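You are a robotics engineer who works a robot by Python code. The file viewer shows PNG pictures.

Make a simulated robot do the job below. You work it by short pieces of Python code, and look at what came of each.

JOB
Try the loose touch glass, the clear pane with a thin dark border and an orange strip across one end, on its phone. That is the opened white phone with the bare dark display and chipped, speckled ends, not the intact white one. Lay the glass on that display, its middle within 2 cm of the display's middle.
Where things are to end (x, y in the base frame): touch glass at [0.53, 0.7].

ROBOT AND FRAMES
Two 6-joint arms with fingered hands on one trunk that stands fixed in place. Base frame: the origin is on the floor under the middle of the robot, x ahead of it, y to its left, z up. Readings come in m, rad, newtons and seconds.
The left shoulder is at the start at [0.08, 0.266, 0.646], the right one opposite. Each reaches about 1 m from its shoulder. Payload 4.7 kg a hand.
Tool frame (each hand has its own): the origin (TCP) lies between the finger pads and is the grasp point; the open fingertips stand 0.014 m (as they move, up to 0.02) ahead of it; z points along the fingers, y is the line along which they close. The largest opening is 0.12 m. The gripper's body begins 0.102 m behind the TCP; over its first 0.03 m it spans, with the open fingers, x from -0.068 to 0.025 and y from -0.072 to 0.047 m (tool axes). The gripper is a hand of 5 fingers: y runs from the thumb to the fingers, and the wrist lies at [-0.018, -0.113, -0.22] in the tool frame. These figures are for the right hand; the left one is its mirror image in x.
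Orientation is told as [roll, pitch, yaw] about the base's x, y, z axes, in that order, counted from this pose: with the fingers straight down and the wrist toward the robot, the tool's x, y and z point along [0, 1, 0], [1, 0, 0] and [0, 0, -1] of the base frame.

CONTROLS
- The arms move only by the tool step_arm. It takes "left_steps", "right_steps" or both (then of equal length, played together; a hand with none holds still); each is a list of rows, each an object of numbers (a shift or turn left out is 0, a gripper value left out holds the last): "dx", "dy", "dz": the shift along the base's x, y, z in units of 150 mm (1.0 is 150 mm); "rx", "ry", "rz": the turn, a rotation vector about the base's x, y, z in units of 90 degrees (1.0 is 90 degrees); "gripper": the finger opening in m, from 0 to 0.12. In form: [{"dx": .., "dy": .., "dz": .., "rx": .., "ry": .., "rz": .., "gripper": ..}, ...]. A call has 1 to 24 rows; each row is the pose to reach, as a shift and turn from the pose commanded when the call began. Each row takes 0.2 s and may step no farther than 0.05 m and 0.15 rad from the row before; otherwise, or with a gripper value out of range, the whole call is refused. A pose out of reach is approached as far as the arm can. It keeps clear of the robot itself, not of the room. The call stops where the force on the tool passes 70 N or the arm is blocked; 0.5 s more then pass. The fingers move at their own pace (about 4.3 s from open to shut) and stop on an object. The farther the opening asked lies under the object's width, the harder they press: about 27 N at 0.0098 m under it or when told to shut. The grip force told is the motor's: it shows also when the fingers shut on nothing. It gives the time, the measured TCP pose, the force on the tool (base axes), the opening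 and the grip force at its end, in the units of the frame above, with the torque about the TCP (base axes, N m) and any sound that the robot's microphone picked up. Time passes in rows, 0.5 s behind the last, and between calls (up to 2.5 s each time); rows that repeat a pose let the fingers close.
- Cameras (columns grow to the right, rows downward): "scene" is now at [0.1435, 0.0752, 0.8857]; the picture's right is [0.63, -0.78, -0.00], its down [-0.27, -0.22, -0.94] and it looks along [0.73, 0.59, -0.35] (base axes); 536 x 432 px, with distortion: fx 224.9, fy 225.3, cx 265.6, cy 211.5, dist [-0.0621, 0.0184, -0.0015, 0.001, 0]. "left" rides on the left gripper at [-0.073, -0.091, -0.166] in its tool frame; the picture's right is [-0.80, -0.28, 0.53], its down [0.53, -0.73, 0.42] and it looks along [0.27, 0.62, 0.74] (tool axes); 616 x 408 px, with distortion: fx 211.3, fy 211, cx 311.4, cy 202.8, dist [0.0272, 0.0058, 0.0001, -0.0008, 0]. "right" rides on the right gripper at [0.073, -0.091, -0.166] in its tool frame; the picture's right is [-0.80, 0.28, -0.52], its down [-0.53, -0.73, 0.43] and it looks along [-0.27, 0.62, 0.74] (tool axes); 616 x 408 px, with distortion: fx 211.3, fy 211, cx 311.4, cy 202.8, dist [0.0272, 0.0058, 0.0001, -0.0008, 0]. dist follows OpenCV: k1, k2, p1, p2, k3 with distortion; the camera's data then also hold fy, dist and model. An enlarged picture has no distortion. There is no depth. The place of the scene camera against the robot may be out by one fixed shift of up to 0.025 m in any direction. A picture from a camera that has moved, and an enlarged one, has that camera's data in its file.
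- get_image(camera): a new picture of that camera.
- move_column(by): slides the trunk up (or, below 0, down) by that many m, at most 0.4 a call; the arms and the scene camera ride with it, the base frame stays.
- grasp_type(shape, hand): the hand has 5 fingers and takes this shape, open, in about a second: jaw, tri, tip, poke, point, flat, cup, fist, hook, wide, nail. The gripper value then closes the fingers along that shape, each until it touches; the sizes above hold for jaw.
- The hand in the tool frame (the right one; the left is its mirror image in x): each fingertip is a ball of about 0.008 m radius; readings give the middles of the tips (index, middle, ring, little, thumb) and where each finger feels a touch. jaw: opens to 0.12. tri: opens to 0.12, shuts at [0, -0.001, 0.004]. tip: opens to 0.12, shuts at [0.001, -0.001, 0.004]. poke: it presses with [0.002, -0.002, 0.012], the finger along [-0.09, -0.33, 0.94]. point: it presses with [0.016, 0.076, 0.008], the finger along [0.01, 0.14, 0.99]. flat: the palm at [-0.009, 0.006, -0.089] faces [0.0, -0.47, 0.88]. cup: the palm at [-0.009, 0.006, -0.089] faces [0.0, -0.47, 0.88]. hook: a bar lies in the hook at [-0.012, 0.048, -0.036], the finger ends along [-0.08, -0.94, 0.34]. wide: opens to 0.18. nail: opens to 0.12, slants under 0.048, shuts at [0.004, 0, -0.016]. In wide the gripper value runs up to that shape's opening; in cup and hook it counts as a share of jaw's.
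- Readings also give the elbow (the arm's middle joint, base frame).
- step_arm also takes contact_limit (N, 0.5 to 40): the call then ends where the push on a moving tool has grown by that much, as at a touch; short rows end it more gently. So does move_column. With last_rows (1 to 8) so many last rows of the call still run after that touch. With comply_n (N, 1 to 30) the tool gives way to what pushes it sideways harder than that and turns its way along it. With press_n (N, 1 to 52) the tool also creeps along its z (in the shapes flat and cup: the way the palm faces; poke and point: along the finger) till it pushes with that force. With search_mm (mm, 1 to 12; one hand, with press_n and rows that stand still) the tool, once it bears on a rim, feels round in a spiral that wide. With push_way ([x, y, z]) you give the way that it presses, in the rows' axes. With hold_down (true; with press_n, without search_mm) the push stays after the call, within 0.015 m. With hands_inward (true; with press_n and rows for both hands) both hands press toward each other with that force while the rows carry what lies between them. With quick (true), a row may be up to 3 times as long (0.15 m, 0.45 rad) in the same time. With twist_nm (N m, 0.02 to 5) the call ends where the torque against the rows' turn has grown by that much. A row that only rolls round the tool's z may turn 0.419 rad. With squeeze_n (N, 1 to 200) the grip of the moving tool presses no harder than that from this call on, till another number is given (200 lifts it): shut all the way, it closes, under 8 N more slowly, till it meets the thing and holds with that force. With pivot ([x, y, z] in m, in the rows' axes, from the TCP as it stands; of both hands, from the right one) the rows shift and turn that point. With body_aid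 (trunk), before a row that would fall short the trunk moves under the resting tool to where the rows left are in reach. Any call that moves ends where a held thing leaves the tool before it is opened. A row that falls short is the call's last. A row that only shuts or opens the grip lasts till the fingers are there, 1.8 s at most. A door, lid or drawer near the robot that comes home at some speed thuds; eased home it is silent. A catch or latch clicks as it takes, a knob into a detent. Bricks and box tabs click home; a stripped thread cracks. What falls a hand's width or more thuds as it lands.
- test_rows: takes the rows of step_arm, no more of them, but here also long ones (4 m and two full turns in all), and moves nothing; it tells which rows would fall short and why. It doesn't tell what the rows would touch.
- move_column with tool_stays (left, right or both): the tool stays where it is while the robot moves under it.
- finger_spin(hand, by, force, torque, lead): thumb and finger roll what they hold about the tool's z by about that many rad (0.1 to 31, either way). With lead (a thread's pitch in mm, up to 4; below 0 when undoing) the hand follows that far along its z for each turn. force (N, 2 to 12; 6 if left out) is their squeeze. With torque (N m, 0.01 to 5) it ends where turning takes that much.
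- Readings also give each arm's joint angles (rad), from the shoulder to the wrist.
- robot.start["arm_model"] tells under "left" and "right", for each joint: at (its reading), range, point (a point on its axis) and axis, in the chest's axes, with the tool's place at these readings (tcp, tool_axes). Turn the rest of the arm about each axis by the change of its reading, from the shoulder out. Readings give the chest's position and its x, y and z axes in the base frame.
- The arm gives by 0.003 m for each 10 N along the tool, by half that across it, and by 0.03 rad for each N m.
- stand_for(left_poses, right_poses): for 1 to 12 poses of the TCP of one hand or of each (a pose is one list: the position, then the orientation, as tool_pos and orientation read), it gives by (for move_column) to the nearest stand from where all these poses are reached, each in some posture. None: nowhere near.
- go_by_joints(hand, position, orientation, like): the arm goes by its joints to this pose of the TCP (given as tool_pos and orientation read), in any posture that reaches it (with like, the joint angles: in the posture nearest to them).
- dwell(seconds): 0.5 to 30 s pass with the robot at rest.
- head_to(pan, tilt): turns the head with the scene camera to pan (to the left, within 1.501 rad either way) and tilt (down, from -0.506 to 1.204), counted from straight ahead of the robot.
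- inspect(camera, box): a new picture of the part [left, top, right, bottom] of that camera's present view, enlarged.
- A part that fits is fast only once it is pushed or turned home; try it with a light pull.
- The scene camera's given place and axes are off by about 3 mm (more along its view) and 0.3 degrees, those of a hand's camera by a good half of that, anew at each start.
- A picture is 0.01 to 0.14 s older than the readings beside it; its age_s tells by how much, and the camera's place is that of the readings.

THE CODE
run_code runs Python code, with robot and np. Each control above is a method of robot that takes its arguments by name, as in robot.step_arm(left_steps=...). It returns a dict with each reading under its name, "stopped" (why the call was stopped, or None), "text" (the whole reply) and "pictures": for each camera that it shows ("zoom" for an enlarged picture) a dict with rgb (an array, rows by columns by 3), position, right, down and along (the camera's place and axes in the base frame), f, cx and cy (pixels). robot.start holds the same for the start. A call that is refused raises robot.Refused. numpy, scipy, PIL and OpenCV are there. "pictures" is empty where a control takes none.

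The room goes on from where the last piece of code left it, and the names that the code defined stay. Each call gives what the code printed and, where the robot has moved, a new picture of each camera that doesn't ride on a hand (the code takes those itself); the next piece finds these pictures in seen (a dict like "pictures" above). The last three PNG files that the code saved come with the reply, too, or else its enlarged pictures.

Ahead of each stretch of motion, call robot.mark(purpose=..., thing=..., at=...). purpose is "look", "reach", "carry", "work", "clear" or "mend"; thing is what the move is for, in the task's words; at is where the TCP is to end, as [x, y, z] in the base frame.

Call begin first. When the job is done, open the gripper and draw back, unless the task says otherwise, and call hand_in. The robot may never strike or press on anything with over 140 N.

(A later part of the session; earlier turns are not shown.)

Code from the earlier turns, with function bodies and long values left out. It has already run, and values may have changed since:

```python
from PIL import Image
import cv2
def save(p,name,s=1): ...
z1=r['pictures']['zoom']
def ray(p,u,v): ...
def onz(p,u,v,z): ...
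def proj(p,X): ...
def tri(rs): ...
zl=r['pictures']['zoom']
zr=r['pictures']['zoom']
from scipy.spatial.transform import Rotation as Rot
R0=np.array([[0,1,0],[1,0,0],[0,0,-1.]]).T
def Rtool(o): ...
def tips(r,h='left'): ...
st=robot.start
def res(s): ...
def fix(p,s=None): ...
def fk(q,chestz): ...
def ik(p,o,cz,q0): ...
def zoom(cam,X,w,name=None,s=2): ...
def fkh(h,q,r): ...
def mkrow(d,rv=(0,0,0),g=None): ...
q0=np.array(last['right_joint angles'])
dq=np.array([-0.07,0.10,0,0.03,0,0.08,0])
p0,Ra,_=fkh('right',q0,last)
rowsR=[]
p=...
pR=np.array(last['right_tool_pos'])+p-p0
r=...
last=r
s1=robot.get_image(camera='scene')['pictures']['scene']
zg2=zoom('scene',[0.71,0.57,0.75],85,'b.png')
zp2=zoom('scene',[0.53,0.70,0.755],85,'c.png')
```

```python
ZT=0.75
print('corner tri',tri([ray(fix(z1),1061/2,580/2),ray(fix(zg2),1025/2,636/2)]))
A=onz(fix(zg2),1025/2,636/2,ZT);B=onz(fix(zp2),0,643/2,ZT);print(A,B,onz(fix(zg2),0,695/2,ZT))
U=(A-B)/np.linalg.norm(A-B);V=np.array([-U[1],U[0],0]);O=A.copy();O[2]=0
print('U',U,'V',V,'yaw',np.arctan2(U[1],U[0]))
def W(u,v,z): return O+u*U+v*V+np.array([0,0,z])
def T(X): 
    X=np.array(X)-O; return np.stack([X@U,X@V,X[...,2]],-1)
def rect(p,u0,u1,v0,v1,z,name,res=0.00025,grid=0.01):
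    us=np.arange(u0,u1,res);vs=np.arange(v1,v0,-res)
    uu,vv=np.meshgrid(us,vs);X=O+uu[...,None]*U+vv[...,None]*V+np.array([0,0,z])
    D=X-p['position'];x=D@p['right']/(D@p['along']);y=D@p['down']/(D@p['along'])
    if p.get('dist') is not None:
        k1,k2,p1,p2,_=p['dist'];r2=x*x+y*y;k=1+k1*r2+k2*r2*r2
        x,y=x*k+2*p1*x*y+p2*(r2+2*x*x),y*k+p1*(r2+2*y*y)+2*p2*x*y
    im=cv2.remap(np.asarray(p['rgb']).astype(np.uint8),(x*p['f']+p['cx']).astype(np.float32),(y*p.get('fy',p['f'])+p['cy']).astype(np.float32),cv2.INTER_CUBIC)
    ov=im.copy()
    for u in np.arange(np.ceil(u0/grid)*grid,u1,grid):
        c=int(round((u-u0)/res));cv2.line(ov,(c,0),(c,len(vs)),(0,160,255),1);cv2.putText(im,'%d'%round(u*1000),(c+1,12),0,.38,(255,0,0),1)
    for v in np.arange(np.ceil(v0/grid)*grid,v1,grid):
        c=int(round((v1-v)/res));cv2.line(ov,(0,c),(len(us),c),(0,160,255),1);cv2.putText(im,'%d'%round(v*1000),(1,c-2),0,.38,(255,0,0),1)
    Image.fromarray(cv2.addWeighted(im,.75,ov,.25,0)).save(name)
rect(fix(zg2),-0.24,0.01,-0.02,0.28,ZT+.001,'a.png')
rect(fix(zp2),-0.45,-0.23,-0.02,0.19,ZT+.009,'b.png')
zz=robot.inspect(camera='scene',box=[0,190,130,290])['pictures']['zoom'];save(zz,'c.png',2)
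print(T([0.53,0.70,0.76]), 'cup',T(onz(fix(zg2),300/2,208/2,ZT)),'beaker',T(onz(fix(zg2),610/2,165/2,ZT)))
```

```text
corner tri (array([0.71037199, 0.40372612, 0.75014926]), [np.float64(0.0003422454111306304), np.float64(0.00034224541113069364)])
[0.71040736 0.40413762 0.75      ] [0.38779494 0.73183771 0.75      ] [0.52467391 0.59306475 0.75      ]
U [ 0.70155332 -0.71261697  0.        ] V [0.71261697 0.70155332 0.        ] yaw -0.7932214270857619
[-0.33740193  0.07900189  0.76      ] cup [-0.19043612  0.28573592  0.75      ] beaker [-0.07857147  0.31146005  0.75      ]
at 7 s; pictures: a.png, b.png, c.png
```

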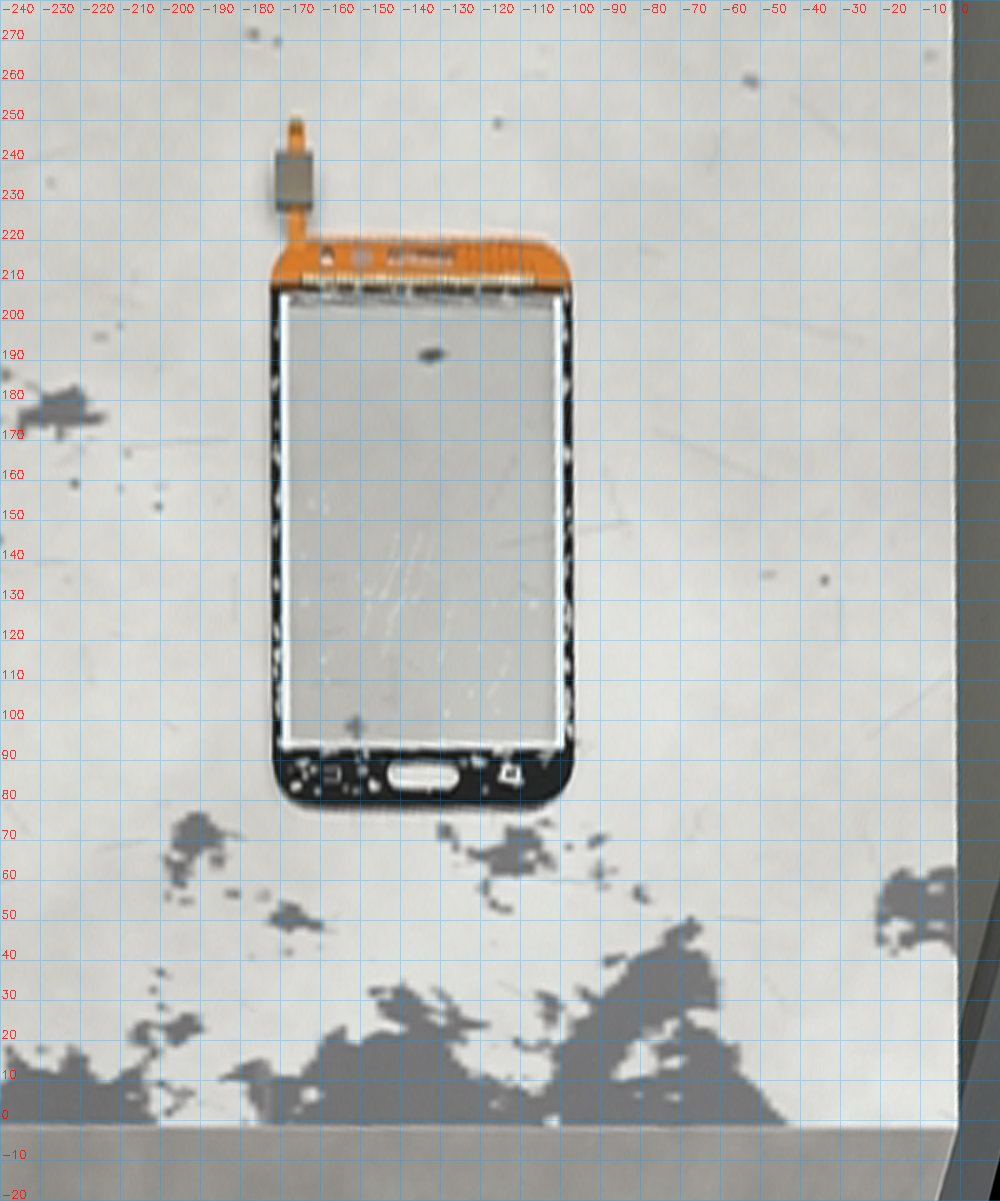

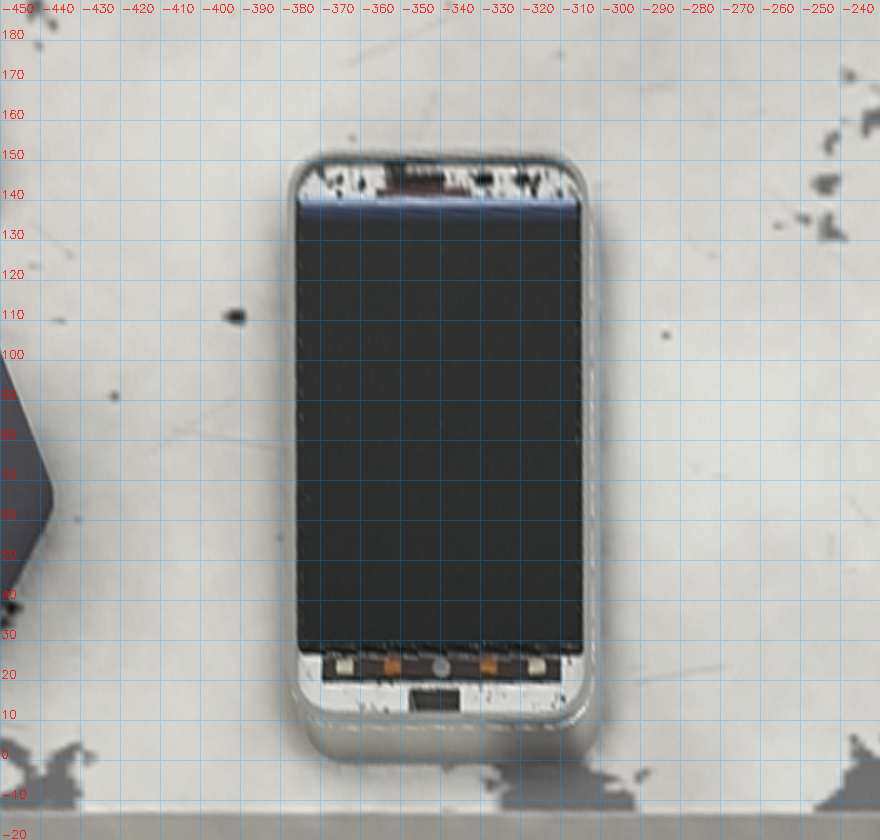

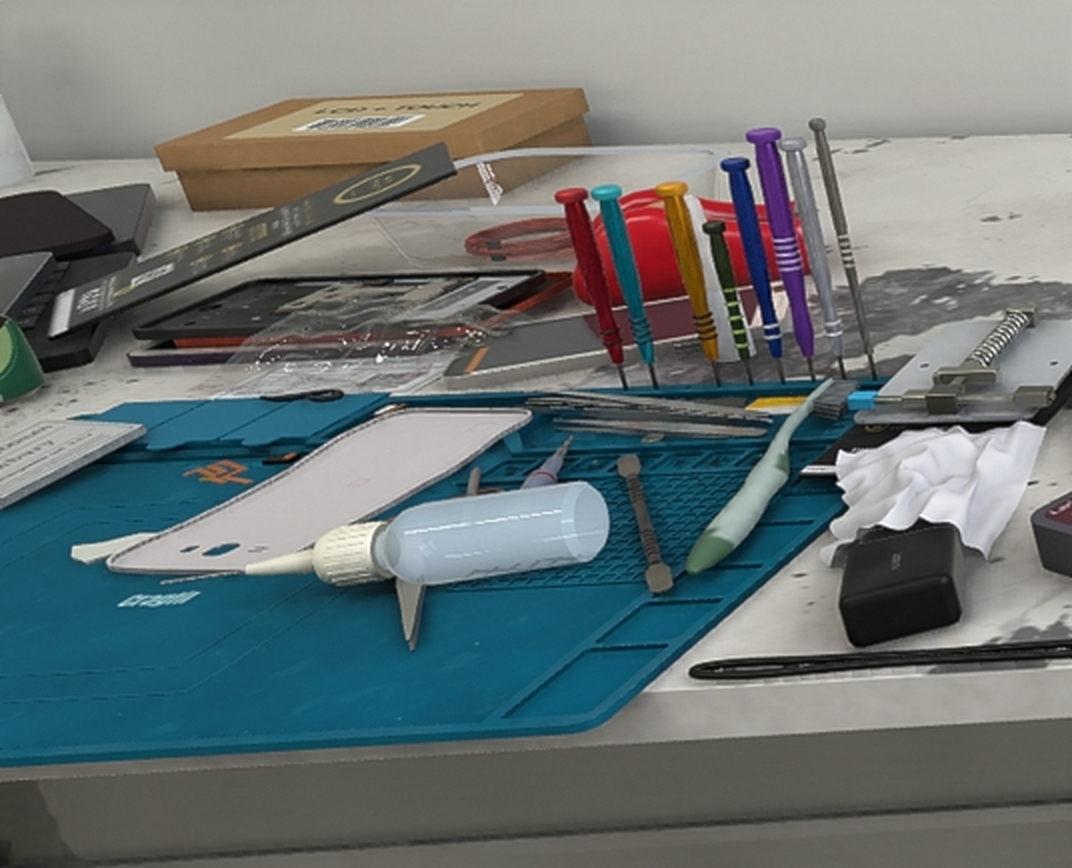

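```python
YAW=float(np.arctan2(U[1],U[0]))
def ease(n): 
    t=np.arange(1,n+1)/n; return 0.5*(t*t*(3-2*t))+0.5*t
def path(r,p,o,n,g=None,mid=None):
    p0=np.array(r['left_tool_pos']);rv=Rot.from_matrix(Rtool(o)@Rtool(r['left_orientation']).T).as_rotvec()
    p=np.array(p);m=(p0+p)/2 if mid is None else np.array(mid)
    return [mkrow((1-s)**2*p0+2*s*(1-s)*m+s*s*p-p0,rv*s,g) for s in ease(n)]
def check(r,rows):
    q=np.array(r['left_joint angles']);p0=np.array(r['left_tool_pos']);Ra=Rtool(r['left_orientation'])
    for w in rows:
        p=p0+.15*np.array([w['dx'],w['dy'],w['dz']]);R=Rot.from_rotvec(np.pi/2*np.array([w['rx'],w['ry'],w['rz']])).as_matrix()@Ra
        o=Rot.from_matrix(R@R0.T).as_euler('xyz');q,e=ik(p,o,r['chest position'][2],q);P=fk(q,r['chest position'][2])[2]
        print(T(p).round(3),q.round(2),round(e,4),'elbow',T(P[3]).round(2),'wrist',T(P[5]).round(2))
    print(robot.test_rows(left_steps=rows)['text'])
P1=W(-0.1345,0.158,0.785)
rows1=path(last,P1,[0,0,YAW],18,g=0.036,mid=W(-0.15,0.07,0.97))
check(last,rows1)
```

```text
[-0.247 -0.172  1.176] [ 0.45  2.48  0.    1.72  2.41 -1.25  0.21] 0.0 elbow [-0.59 -0.41  1.27] wrist [-0.34 -0.24  1.4 ]
[-0.239 -0.152  1.159] [ 0.4   2.45  0.    1.72  2.41 -1.2   0.16] 0.0 elbow [-0.58 -0.4   1.27] wrist [-0.33 -0.21  1.38]
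[-0.23  -0.129  1.138] [ 0.33  2.43  0.    1.71  2.41 -1.14  0.1 ] 0.0 elbow [-0.58 -0.38  1.27] wrist [-0.33 -0.19  1.36]
[-0.22  -0.104  1.115] [ 0.24  2.42  0.    1.69  2.43 -1.07  0.01] 0.0 elbow [-0.56 -0.37  1.27] wrist [-0.32 -0.16  1.34]
[-0.21  -0.077  1.09 ] [ 0.13  2.42  0.    1.66  2.49 -0.99 -0.11] 0.0 elbow [-0.55 -0.35  1.27] wrist [-0.31 -0.13  1.31]
[-0.2   -0.05   1.063] [ 0.    2.43  0.    1.62  2.59 -0.91 -0.26] 0.0 elbow [-0.53 -0.34  1.27] wrist [-0.31 -0.09  1.28]
[-0.19  -0.024  1.035] [-0.14  2.46  0.    1.56  2.74 -0.85 -0.45] 0.0 elbow [-0.5  -0.32  1.27] wrist [-0.3  -0.06  1.26]
[-0.181  0.002  1.007] [-0.26  2.49  0.    1.52  2.86 -0.79 -0.62] 0.0049 elbow [-0.48 -0.3   1.27] wrist [-0.29 -0.04  1.23]
[-0.172  0.027  0.979] [-0.31  2.48  0.    1.55  2.86 -0.68 -0.69] 0.0223 elbow [-0.47 -0.29  1.26] wrist [-0.29 -0.03  1.2 ]
[-0.164  0.05   0.951] [-0.36  2.48  0.    1.58  2.86 -0.58 -0.75] 0.0403 elbow [-0.47 -0.29  1.26] wrist [-0.29 -0.03  1.17]
[-0.157  0.072  0.924] [-0.42  2.49  0.    1.61  2.86 -0.49 -0.8 ] 0.0585 elbow [-0.46 -0.28  1.25] wrist [-0.28 -0.03  1.14]
[-0.151  0.091  0.898] [-0.47  2.51  0.    1.62  2.86 -0.41 -0.84] 0.0762 elbow [-0.44 -0.27  1.25] wrist [-0.27 -0.02  1.12]
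[-0.147  0.108  0.873] [-0.54  2.56  0.    1.63  2.86 -0.33 -0.86] 0.0928 elbow [-0.42 -0.27  1.25] wrist [-0.26 -0.02  1.1 ]
[-0.143  0.122  0.851] [-0.58  2.57  0.    1.64  2.86 -0.27 -0.9 ] 0.108 elbow [-0.41 -0.26  1.25] wrist [-0.26 -0.02  1.08]
[-0.14   0.134  0.83 ] [-0.61  2.57  0.    1.66  2.86 -0.23 -0.94] 0.1218 elbow [-0.41 -0.26  1.24] wrist [-0.26 -0.02  1.07]
[-0.137  0.144  0.812] [-0.63  2.57  0.    1.67  2.86 -0.19 -0.98] 0.134 elbow [-0.41 -0.25  1.24] wrist [-0.26 -0.02  1.05]
[-0.136  0.152  0.797] [-0.65  2.57  0.    1.68  2.86 -0.16 -1.01] 0.1442 elbow [-0.41 -0.25  1.23] wrist [-0.27 -0.02  1.04]
[-0.135  0.158  0.785] [-0.67  2.57  0.    1.69  2.86 -0.14 -1.04] 0.1523 elbow [-0.41 -0.25  1.23] wrist [-0.27 -0.02  1.03]
left hand would fall short: row 8, 9, 10, 11, 12, 13, 14, 15, 16, 17, 18 (row 8: joint 4 at its end (1 is at the shoulder); short by 0.007 m and 0.017 rad; another posture of the arm reaches the last pose; with body_aid the robot looks for a place from which the rows are in reach)
left fingertips at the last pose, as now bent (base frame): [[0.769, 0.556, 0.782], [0.784, 0.57, 0.781], [0.799, 0.583, 0.786], [0.81, 0.597, 0.808], [0.678, 0.658, 0.783]]
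at 7 s; pictures: scene
```

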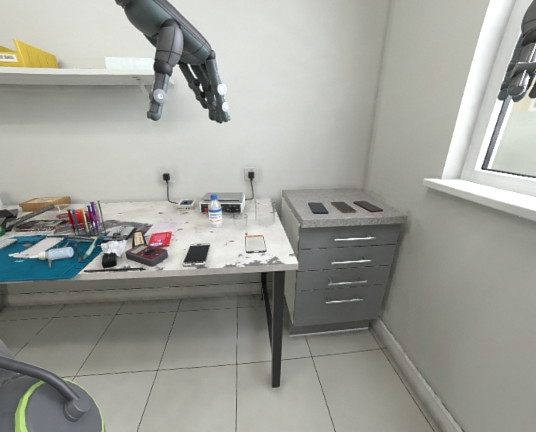

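```python
cz=last['chest position'][2]
def jdet(q):
    p,R,_=fk(q,cz);J=[]
    for i in [0,1,3,4,5,6]:
        q2=np.array(q,float);q2[i]+=1e-5;p2,R2,_=fk(q2,cz);J.append(np.r_[p2-p,0.2*Rot.from_matrix(R2@R.T).as_rotvec()]/1e-5)
    return np.sign(np.linalg.det(J))*np.linalg.svd(J)[1][-1]
qa=np.array(last['left_joint angles']);qb,e=ik(P1,[0,0,YAW],cz,[0.88,1.01,0,0.95,1.32,-1.66,-0.92]);print(qb,e)
for s in np.linspace(0,1,13):
    q=qa+(qb-qa)*s;p,R,P=fk(q,cz);print(T(p).round(3),Rot.from_matrix(R@R0.T).as_euler('xyz').round(2),'elbow',T(P[3]).round(2),round(jdet(q),4))
q=qb
for X in [(-.1345,.158,.764),(-.1345,.03,.764),(-.1345,-.028,.754),(-.1345,-.028,.79),(-.24,0,.79),(-.34,.033,.79),(-.34,.033,.764),(-.34,0,.84)]:
    q,e=ik(W(*X),[0,0,YAW],cz,q);print(X,q.round(2),round(e,4),round(jdet(q),4),T(fk(q,cz)[2][3]).round(2))
```

```text
[ 1.01569697  0.98861636  0.          0.75783522  1.24516566 -1.69891225
 -1.02428113] 2.3311984439934862e-14
[-0.254 -0.194  1.193] [ 0. -0.  0.] elbow [-0.59 -0.43  1.28] -0.0751
[-0.28  -0.149  1.2  ] [ 0.02 -0.07 -0.07] elbow [-0.61 -0.39  1.24] -0.0625
[-0.303 -0.103  1.197] [ 0.04 -0.13 -0.13] elbow [-0.62 -0.36  1.21] -0.0475
[-0.323 -0.056  1.185] [ 0.06 -0.18 -0.17] elbow [-0.63 -0.32  1.17] -0.0302
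[-0.338 -0.009  1.164] [ 0.08 -0.21 -0.22] elbow [-0.62 -0.28  1.13] -0.0116
[-0.345  0.036  1.133] [ 0.09 -0.22 -0.26] elbow [-0.61 -0.25  1.1 ] 0.007
[-0.343  0.078  1.094] [ 0.09 -0.22 -0.3 ] elbow [-0.59 -0.21  1.06] 0.0239
[-0.331  0.114  1.048] [ 0.09 -0.21 -0.35] elbow [-0.56 -0.19  1.03] 0.0379
[-0.309  0.143  0.997] [ 0.09 -0.18 -0.41] elbow [-0.53 -0.16  0.99] 0.0482
[-0.276  0.163  0.943] [ 0.07 -0.15 -0.48] elbow [-0.49 -0.14  0.96] 0.0543
[-0.236  0.172  0.889] [ 0.05 -0.1  -0.57] elbow [-0.44 -0.13  0.94] 0.0565
[-0.187  0.171  0.836] [ 0.03 -0.05 -0.67] elbow [-0.39 -0.12  0.91] 0.0554
[-0.134  0.158  0.785] [ 0.   -0.   -0.79] elbow [-0.34 -0.12  0.89] 0.052
(-0.1345, 0.158, 0.764) [ 0.98  0.98  0.    0.77  1.25 -1.67 -1.03] 0.0 0.053 [-0.35 -0.12  0.88]
(-0.1345, 0.03, 0.764) [ 0.63  1.09  0.    1.49  1.49 -1.6  -0.55] 0.0 0.0889 [-0.45 -0.15  0.82]
(-0.1345, -0.028, 0.754) [ 0.51  1.13  0.    1.72  1.53 -1.52 -0.39] 0.0 0.0862 [-0.49 -0.17  0.82]
(-0.1345, -0.028, 0.79) [ 0.57  1.16  0.    1.72  1.56 -1.56 -0.36] 0.0 0.0834 [-0.48 -0.16  0.84]
(-0.24, 0, 0.79) [ 0.32  1.45  0.    1.62  1.86 -1.36 -0.62] 0.0 0.0584 [-0.58 -0.19  0.91]
(-0.34, 0.033, 0.79) [ 0.07  1.66  0.    1.43  2.17 -1.26 -0.98] 0.0 0.0355 [-0.63 -0.23  0.98]
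(-0.34, 0.033, 0.764) [ 0.05  1.61  0.    1.44  2.13 -1.24 -0.99] 0.0 0.0404 [-0.63 -0.23  0.96]
(-0.34, 0, 0.84) [-0.16  1.92  0.    1.47  2.51 -1.14 -1.1 ] 0.0096 -0.0 [-0.62 -0.25  1.09]
at 7 s; pictures: none, as the robot has not moved
```

```python
Pm=W(-0.15,0.11,0.865); om=[0,0,YAW+0.05]
qm,e=ik(Pm,om,cz,qb);print(qm.round(2),e)
ok=True
for s in np.linspace(0,1,9):
    q=qa+(qm-qa)*s;p,R,P=fk(q,cz);t=T(p);print(t.round(3)); ok&=bool(t[1]<0.17)
if ok:
    robot.mark(purpose='reach',thing='touch glass',at=[float(x) for x in W(-0.1345,0.158,0.764)])
    r=robot.grasp_type(shape='tri',hand='left'); print(r['stopped'],r['left_fingertips']); last=r
    r=robot.go_by_joints(hand='left',position=[float(x) for x in Pm],orientation=om,like=[float(x) for x in qm]); print(r['text']); last=r
    l1=robot.get_image(camera='left')['pictures']['left']; save(l1,'a.png',2)
    zs=zoom('scene',W(-0.14,0.11,0.82),120,'b.png')
```

```text
[ 0.96  1.1   0.    1.08  1.38 -1.78 -0.72] 1.8890825702667345e-12
[-0.254 -0.194  1.193]
[-0.286 -0.141  1.188]
[-0.31  -0.085  1.169]
[-0.322 -0.031  1.137]
[-0.319  0.019  1.093]
[-0.3    0.062  1.04 ]
[-0.264  0.093  0.982]
[-0.213  0.11   0.922]
[-0.15   0.11   0.865]
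None [[-0.0099, 0.0673, 0.0041], [0.0105, 0.0682, 0.0053], [0.0303, -0.0099, -0.0599], [0.044, -0.0098, -0.0672], [0.0002, -0.069, 0.0022]]
t: 14.2
left_tool_pos: [0.6835, 0.5885, 0.8649]
left_orientation: [0.0, -0.001, -0.745]
left_wrist_force: [1.0, 0.4, -0.2]
left_ft_torque: [-0.03, 0.06, 0.02]
left_width: 0.1184
left_gripper_force: 0.0
left_shape: tri
left_fingertips: [[-0.0099, 0.0673, 0.0041], [0.0105, 0.0682, 0.0053], [0.0303, -0.008, -0.0655], [0.0425, -0.01, -0.0731], [0.0002, -0.069, 0.0022]]
left_joint angles: [0.951, 1.105, 0.0, 1.108, 1.396, -1.78, -0.703]
left_elbow: [0.3461, 0.6017, 0.9062]
right_tool_pos: [0.7363, 0.0229, 1.2343]
right_orientation: [0.086, -0.049, -0.067]
right_wrist_force: [-0.1, -1.0, -0.8]
right_ft_torque: [0.0, 0.0, 0.01]
right_width: 0.1199
right_gripper_force: 0.1
right_shape: jaw
right_fingertips: [[0.0068, 0.0683, 0.0039], [-0.0127, 0.0682, 0.0052], [-0.0327, 0.0689, -0.0001], [-0.0511, 0.0668, -0.022], [-0.0007, -0.069, 0.0031]]
right_joint angles: [2.114, 0.164, 0.0, 0.581, 0.241, -1.92, 0.525]
right_elbow: [0.4362, -0.1292, 1.1928]
trunk travel left (down, up): [-0.42, 0.52]
chest position: [0.0053, 0.0033, 0.9428]
chest axes: [[1.0, 0.0, -0.0048], [0.0, 1.0, -0.0026], [0.0048, 0.0026, 1.0]]
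head pan, tilt: [0.677, 0.354]
stops so far: 1
at 14 s; pictures: scene, a.png, b.png
```

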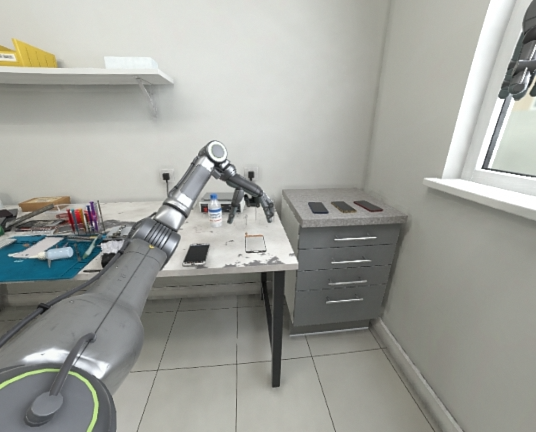

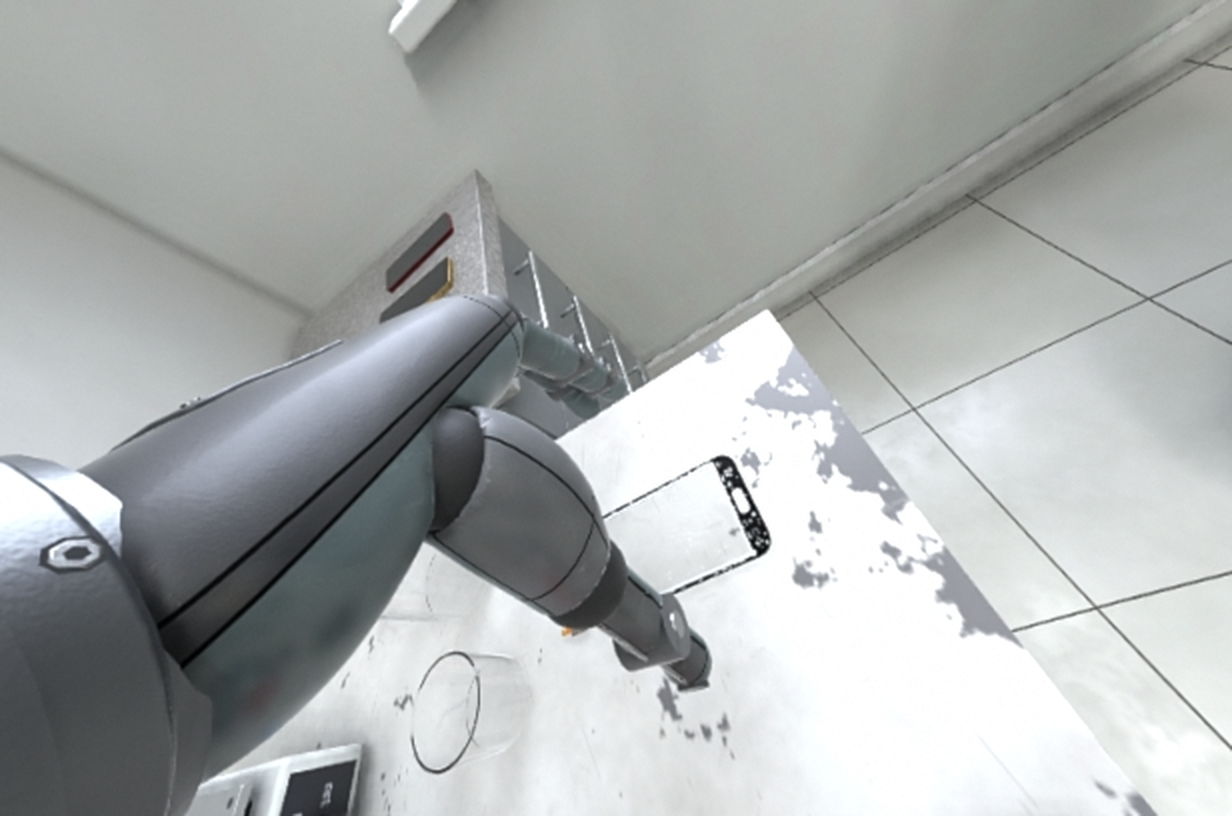

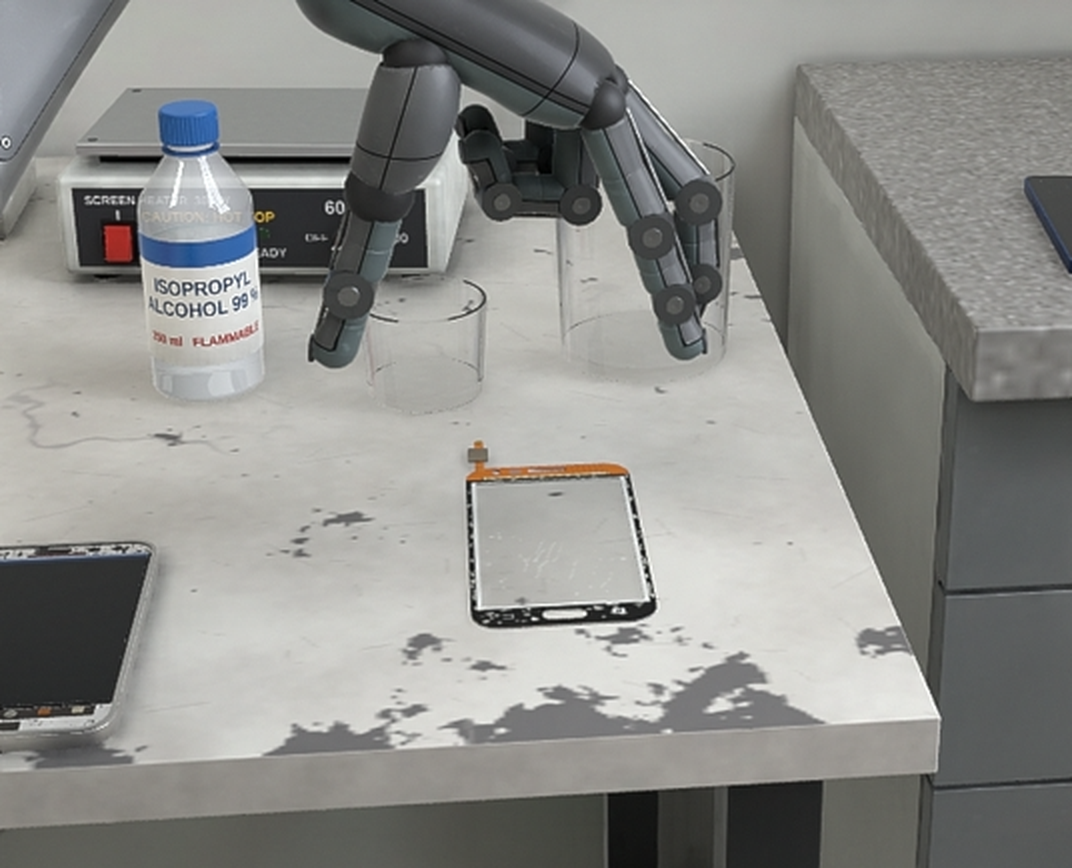

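```python
zl3=zoom('left',W(-0.11,0.06,0.75),260,'a.png')
rect(zl3,-0.24,0.01,-0.02,0.2,ZT+.001,'b.png')
print(tri([ray(l1,769/2,309.5/2),ray(fix(zs),940/2,716/2),ray(zl,717/2,299/2),ray(zr,344/2,466/2)]))
print(tri([ray(l1,740.5/2,499.5/2),ray(fix(zs),566/2,614/2)]))
print(proj(fix(zs),tips(last))*2)
print(proj(l1,tips(last))*2)
```

```text
(array([0.71221706, 0.40454084, 0.7487962 ]), [np.float64(0.0009011334742604748), np.float64(0.0006965484172645189), np.float64(0.0005972802321778611), np.float64(0.0013758435594783947)])
(array([0.67819057, 0.55895382, 0.75131847]), [np.float64(0.0006683509572072045), np.float64(0.0006683509572070107)])
[[687.76487385 341.15979856]
 [681.62033877 324.32895594]
 [484.56762393 151.62236797]
 [476.8354304  124.68821253]
 [339.08340704 347.46155815]]
[[615.39882259 385.13259034]
 [588.34732376 403.86618215]
 [479.38577514 502.87379961]
 [438.07543102 518.84659604]
 [689.39024276 655.48558779]]
at 14 s; pictures: a.png, b.png
```

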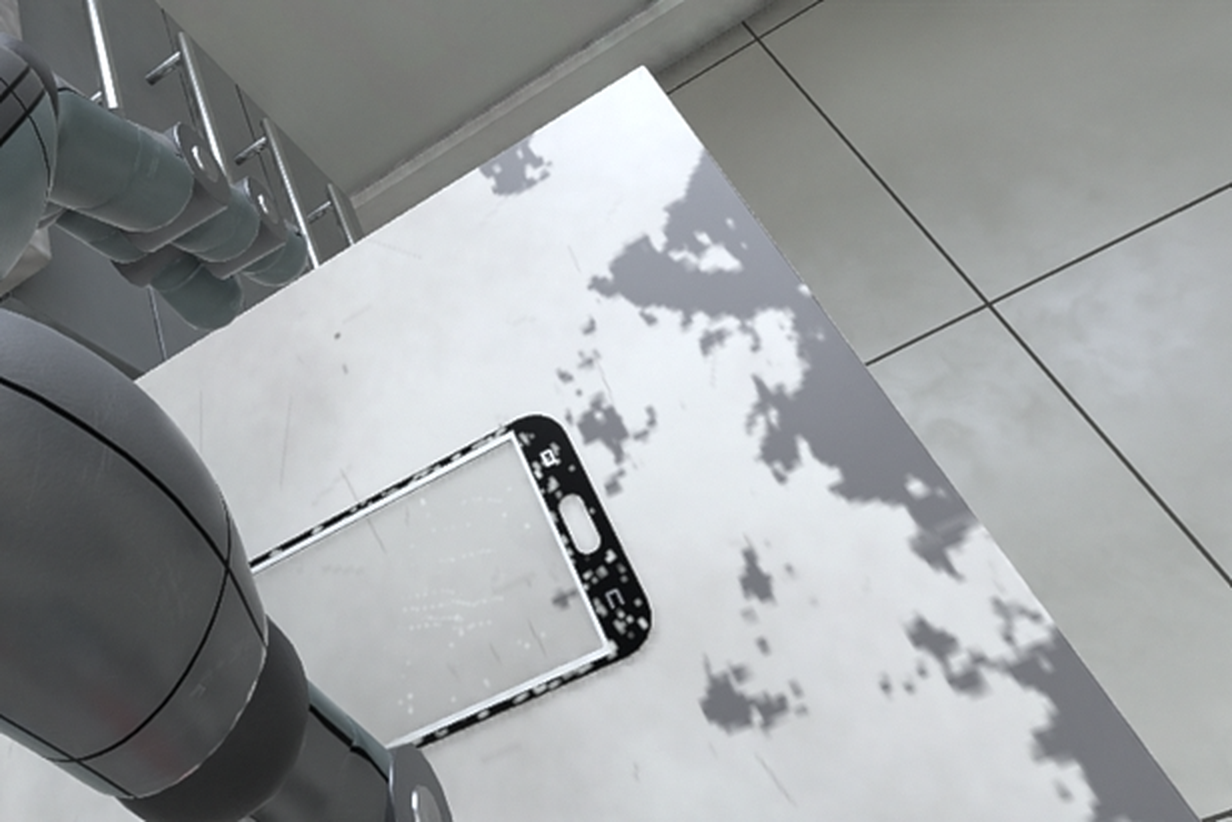

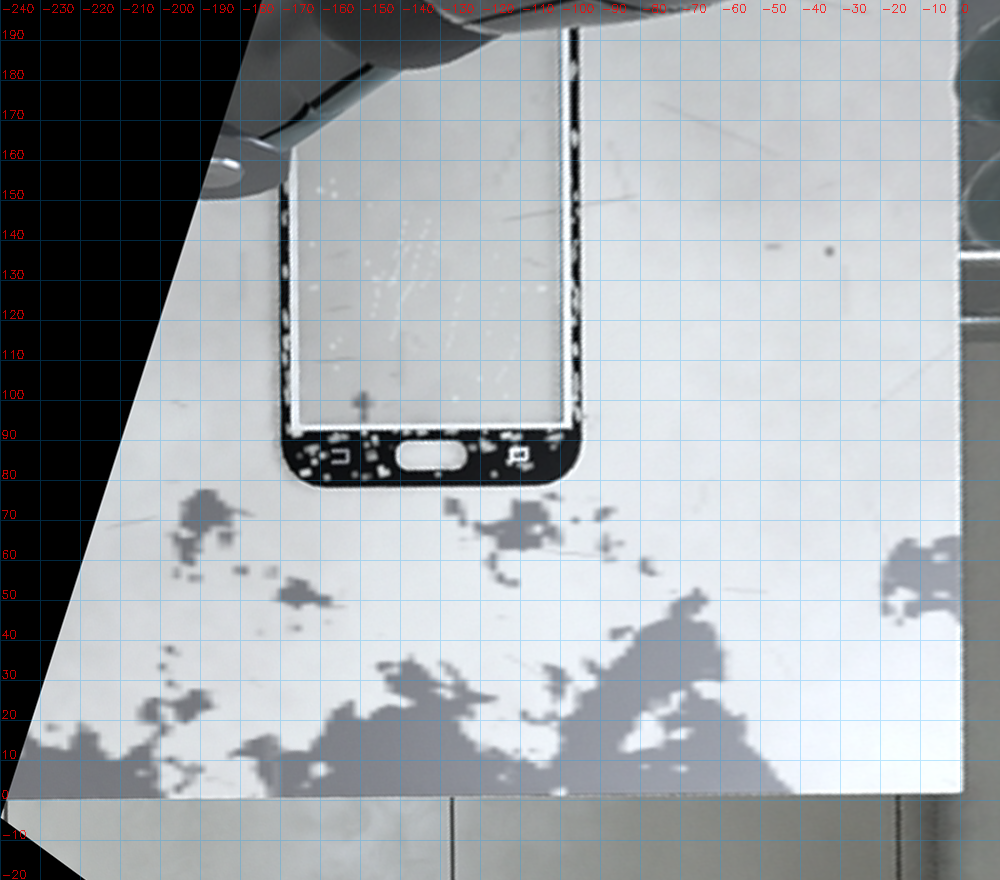

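```python
def brief(r):
    print('t',r['t'],'stopped',r['stopped'],'\n TCP',T(r['left_tool_pos']).round(4),r['left_orientation'],'F',r['left_wrist_force'],'Tq',r['left_ft_torque'],'w',r['left_width'],'gf',r['left_gripper_force'])
    print(' tips tool',r['left_fingertips']); print(' tips table',T(tips(r)).round(4).tolist())
    for k in r:
        if k not in st and k not in('text','pictures'): print(' ',k,':',r[k])
P1=W(-0.133,0.158,0.778)
rows=path(last,P1,[0,0,YAW],13,g=0.036,mid=W(-0.135,0.155,0.82))
print(robot.test_rows(left_steps=rows)['text'])
r=robot.step_arm(left_steps=rows); brief(r); last=r
zs=zoom('scene',W(-0.134,0.13,0.77),80,'a.png')
zl3=zoom('left',W(-0.134,0.14,0.75),260,'b.png')
```

```text
every row is in reach
left fingertips at the last pose, as now bent (base frame): [[0.77, 0.554, 0.774], [0.785, 0.568, 0.773], [0.746, 0.636, 0.843], [0.753, 0.647, 0.851], [0.681, 0.659, 0.776]]
t 17.3 stopped None 
 TCP [-0.1334  0.1576  0.7777] [-0.003, -0.004, -0.79] F [0.4, 0.1, 0.4] Tq [-0.02, 0.0, 0.04] w 0.0356 gf 0.0
 tips tool [[-0.0108, 0.027, 0.0049], [0.0097, 0.0258, 0.0057], [0.0297, -0.0085, -0.0652], [0.0425, -0.0095, -0.0739], [0.0002, -0.027, 0.004]]
 tips table [[-0.1064, 0.1469, 0.7729], [-0.1077, 0.1674, 0.7721], [-0.1423, 0.1875, 0.8428], [-0.1434, 0.2003, 0.8514], [-0.1604, 0.1577, 0.7736]]
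  left joints allow a turn about the tool's z of : [0.175, -2.094]
  stops so far : 1
at 17 s; pictures: scene, a.png, b.png
```

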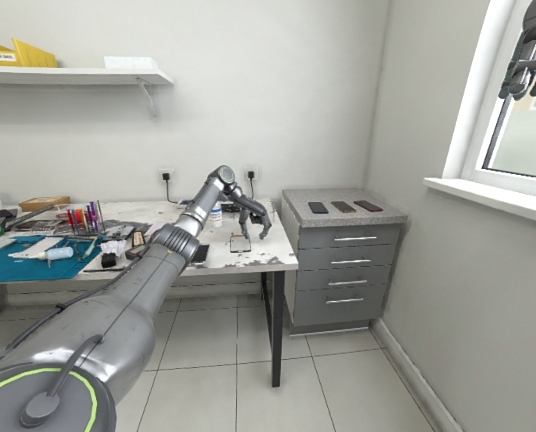

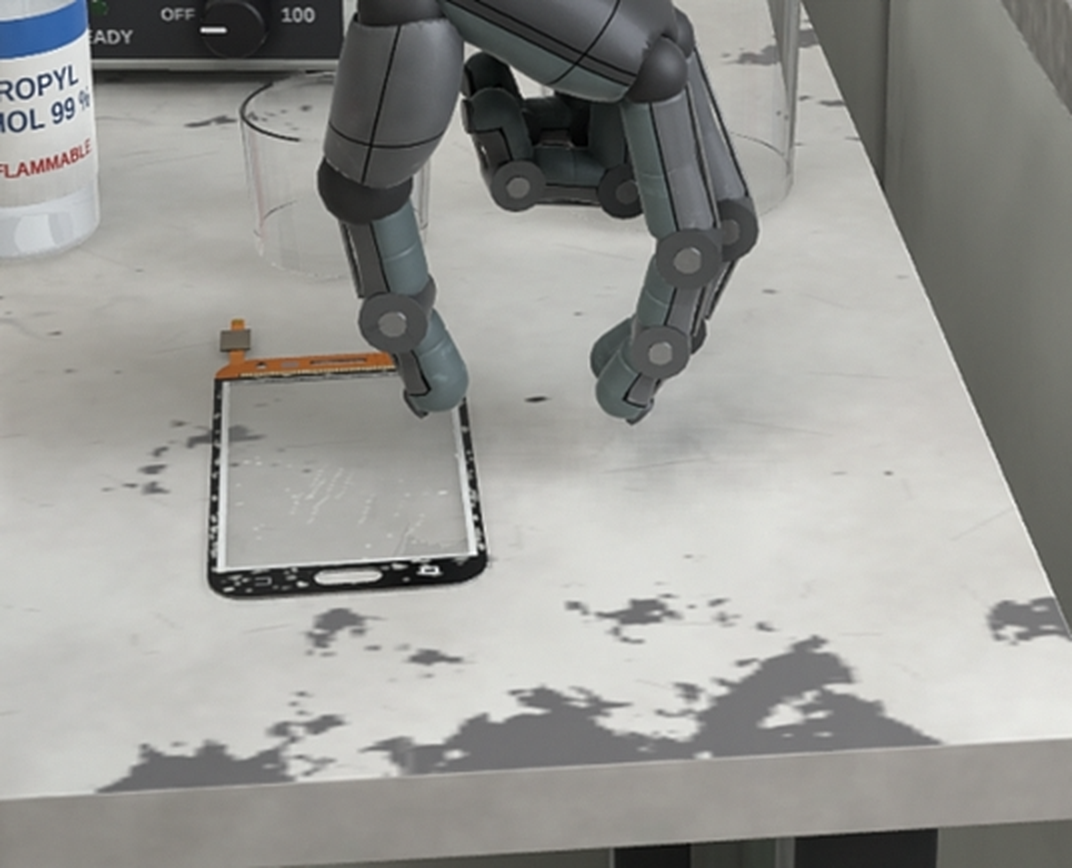

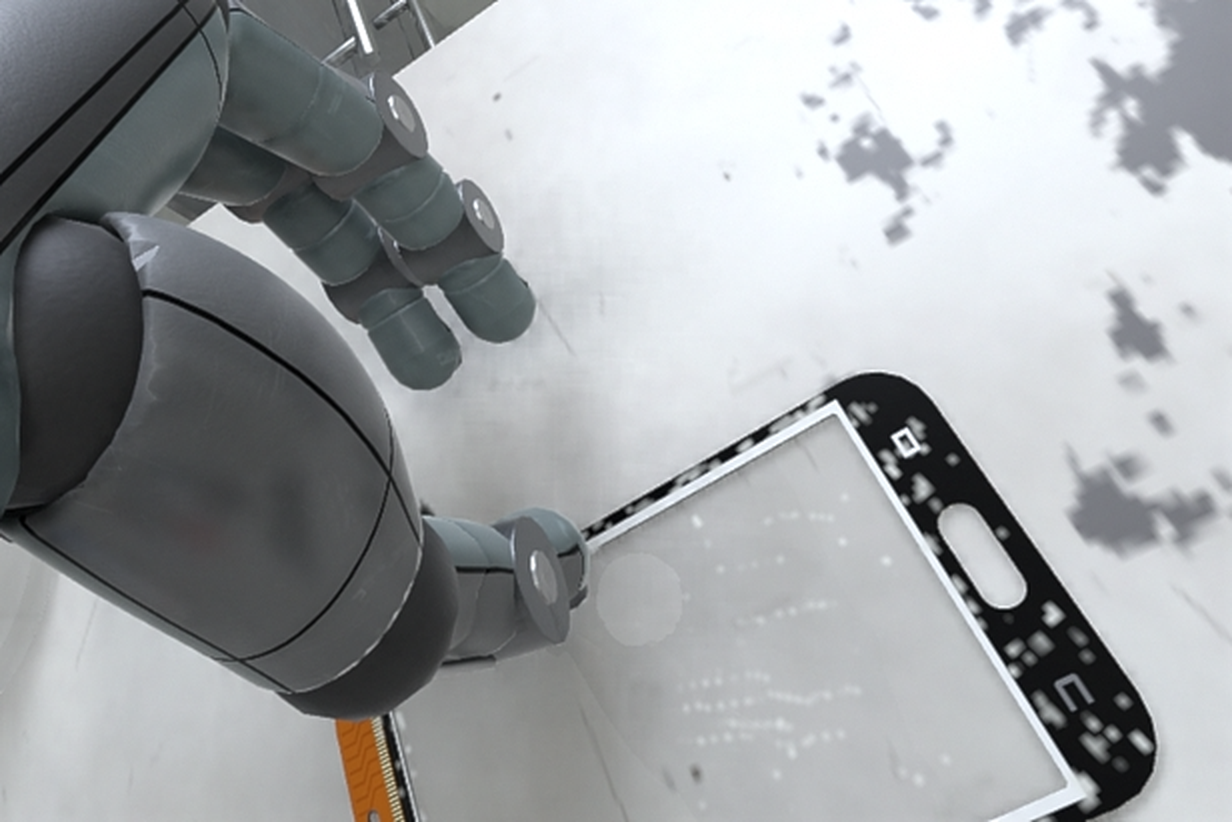

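```python
print(r['text'])
zs=zoom('scene',W(-0.17,0.11,0.75),85)
rect(fix(zs),-0.28,-0.06,-0.02,0.26,ZT+.001,'a.png')
zl3=zoom('left',W(-0.18,0.11,0.75),330)
rect(zl3,-0.28,-0.06,-0.02,0.26,ZT+.001,'b.png')
zs2=zoom('scene',W(-0.24,0.15,0.77),160,'c.png')
```

```text
t: 17.3
left_tool_pos: [0.7291, 0.6098, 0.7777]
left_orientation: [-0.003, -0.004, -0.79]
left_wrist_force: [0.4, 0.1, 0.4]
left_ft_torque: [-0.02, 0.0, 0.04]
left_width: 0.0356
left_gripper_force: 0.0
left_shape: tri
left_fingertips: [[-0.0108, 0.027, 0.0049], [0.0097, 0.0258, 0.0057], [0.0297, -0.0085, -0.0652], [0.0425, -0.0095, -0.0739], [0.0002, -0.027, 0.004]]
left_joint angles: [0.988, 0.995, 0.0, 0.808, 1.267, -1.693, -0.993]
left_elbow: [0.3776, 0.5698, 0.8866]
right_tool_pos: [0.7364, 0.0229, 1.2343]
right_orientation: [0.086, -0.049, -0.067]
right_wrist_force: [0.1, 0.4, 0.6]
right_ft_torque: [0.02, -0.01, 0.01]
right_width: 0.1199
right_gripper_force: 0.1
right_shape: jaw
right_fingertips: [[0.0068, 0.0683, 0.0039], [-0.0127, 0.0682, 0.0052], [-0.0327, 0.0689, -0.0001], [-0.0511, 0.0668, -0.022], [-0.0007, -0.069, 0.0031]]
right_joint angles: [2.114, 0.164, 0.0, 0.581, 0.241, -1.922, 0.525]
right_elbow: [0.4362, -0.1292, 1.1928]
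left joints allow a turn about the tool's z of: [0.175, -2.094]
trunk travel left (down, up): [-0.42, 0.52]
chest position: [0.0055, 0.0033, 0.9428]
chest axes: [[1.0, 0.0, -0.005], [0.0, 1.0, -0.0027], [0.005, 0.0027, 1.0]]
head pan, tilt: [0.677, 0.354]
stops so far: 1
at 17 s; pictures: a.png, b.png, c.png
```

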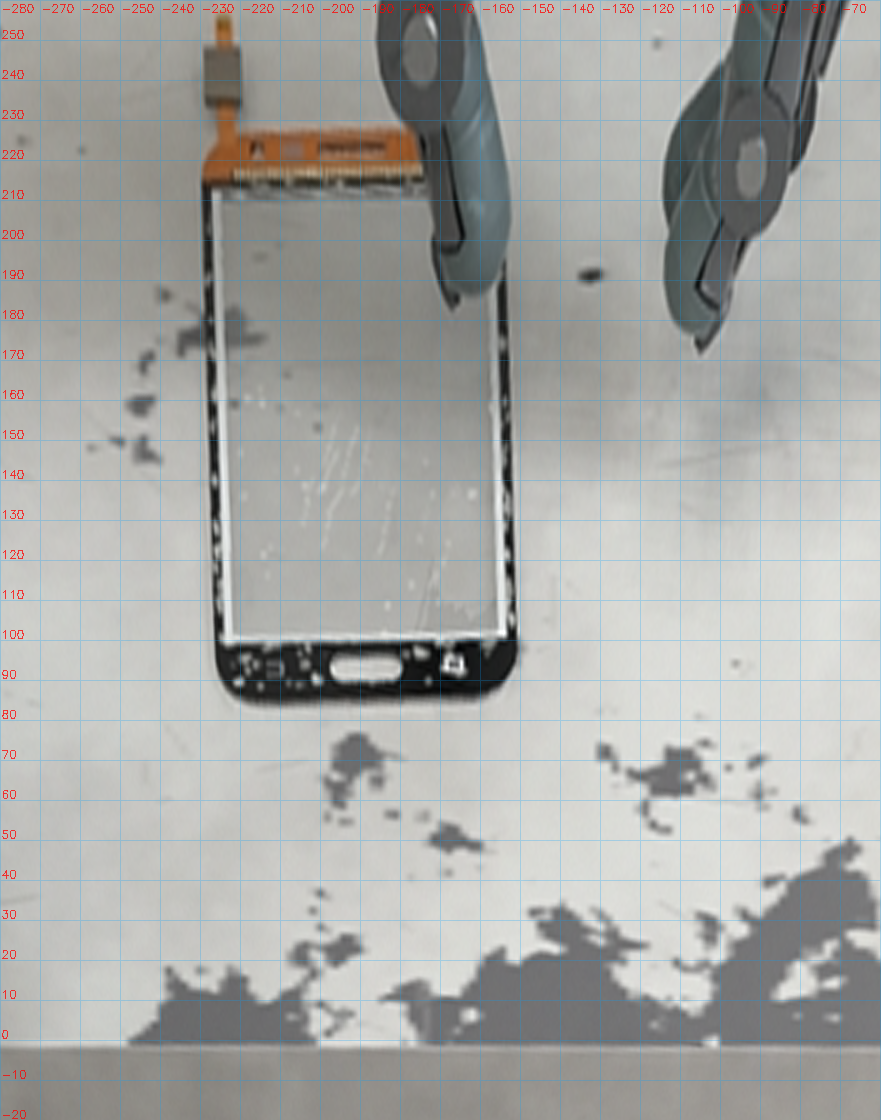

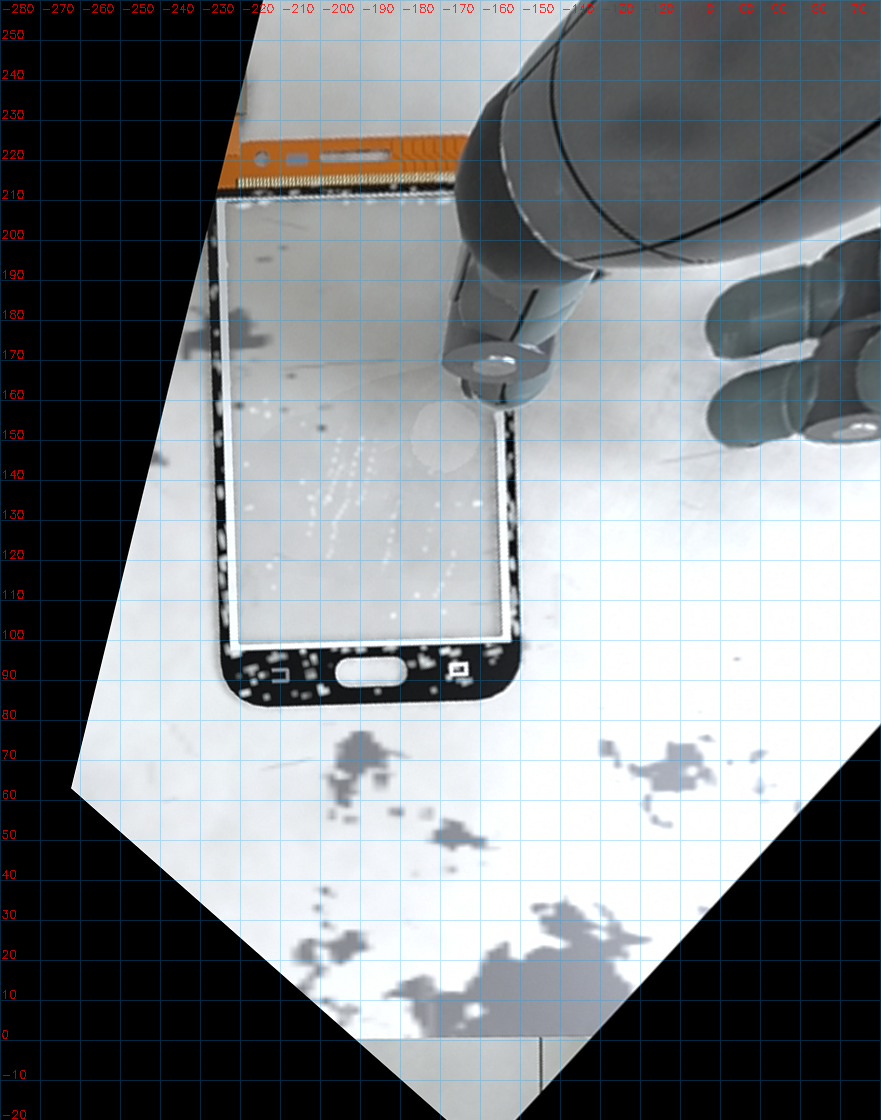

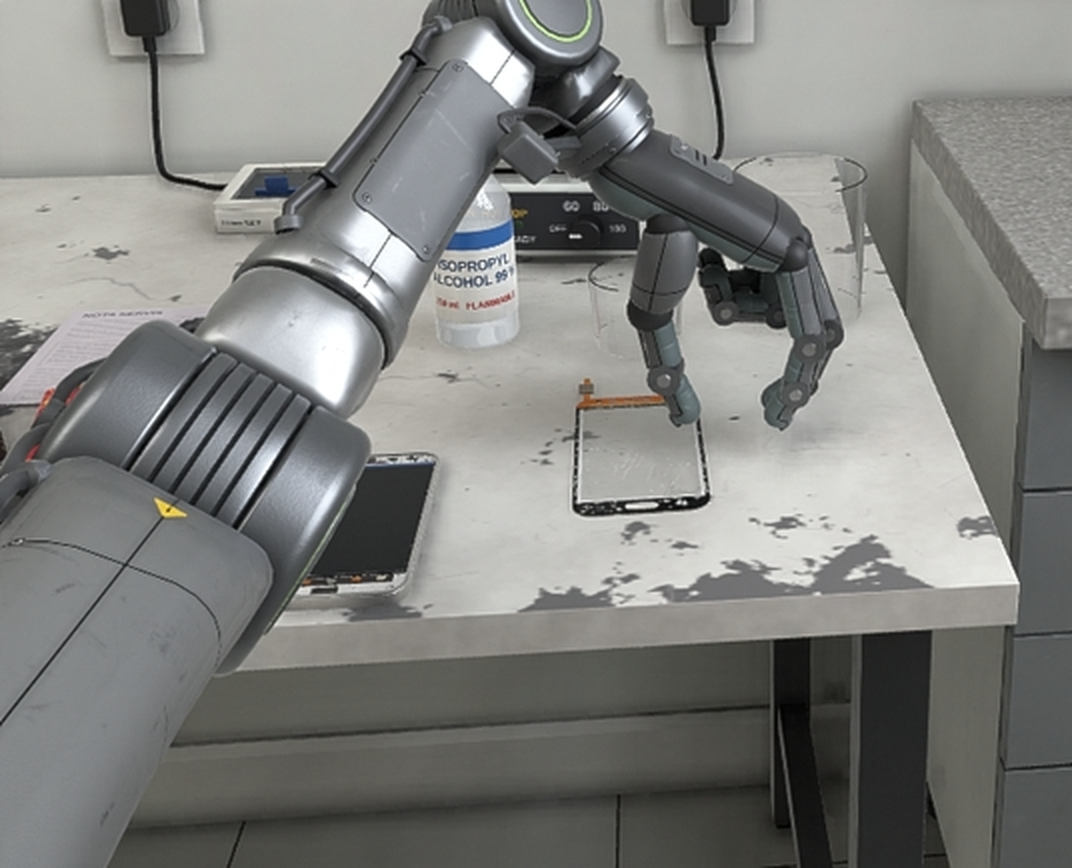

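```python
tp=tips(last)
def overlay(p,pts,rad,name,s=2):
    im=cv2.resize(np.asarray(p['rgb']).astype(np.uint8),None,fx=s,fy=s,interpolation=cv2.INTER_CUBIC)
    for X,rr in zip(pts,rad):
        uv=(proj(p,X)[0]+.5)*s-.5;d=(X-p['position'])@p['along']
        cv2.circle(im,tuple(int(round(a)) for a in uv),2,(255,0,0),-1)
        print(uv.round(),'px/mm',round(p['f']*s/d/1000,2))
    Image.fromarray(im).save(name)
za=zoom('scene',(tp[0]+tp[4])/2+[0,0,0.008],36)
overlay(fix(za),tp[[0,1,4]],[.008]*3,'a.png')
zb=zoom('left',(tp[0]+tp[4])/2,110)
overlay(zb,tp[[0,1,4]],[.008]*3,'b.png')
pr=robot.get_image(camera='right')['pictures']['right'];print(proj(pr,tp[0]));save(pr,'c.png',1)
```

```text
[780. 506.] px/mm 7.77
[757. 441.] px/mm 7.6
[357. 483.] px/mm 7.72
[580. 136.] px/mm 10.85
[411. 260.] px/mm 10.6
[668. 739.] px/mm 12.66
[[-113.57217427  216.58119236]]
at 17 s; pictures: a.png, b.png, c.png
```

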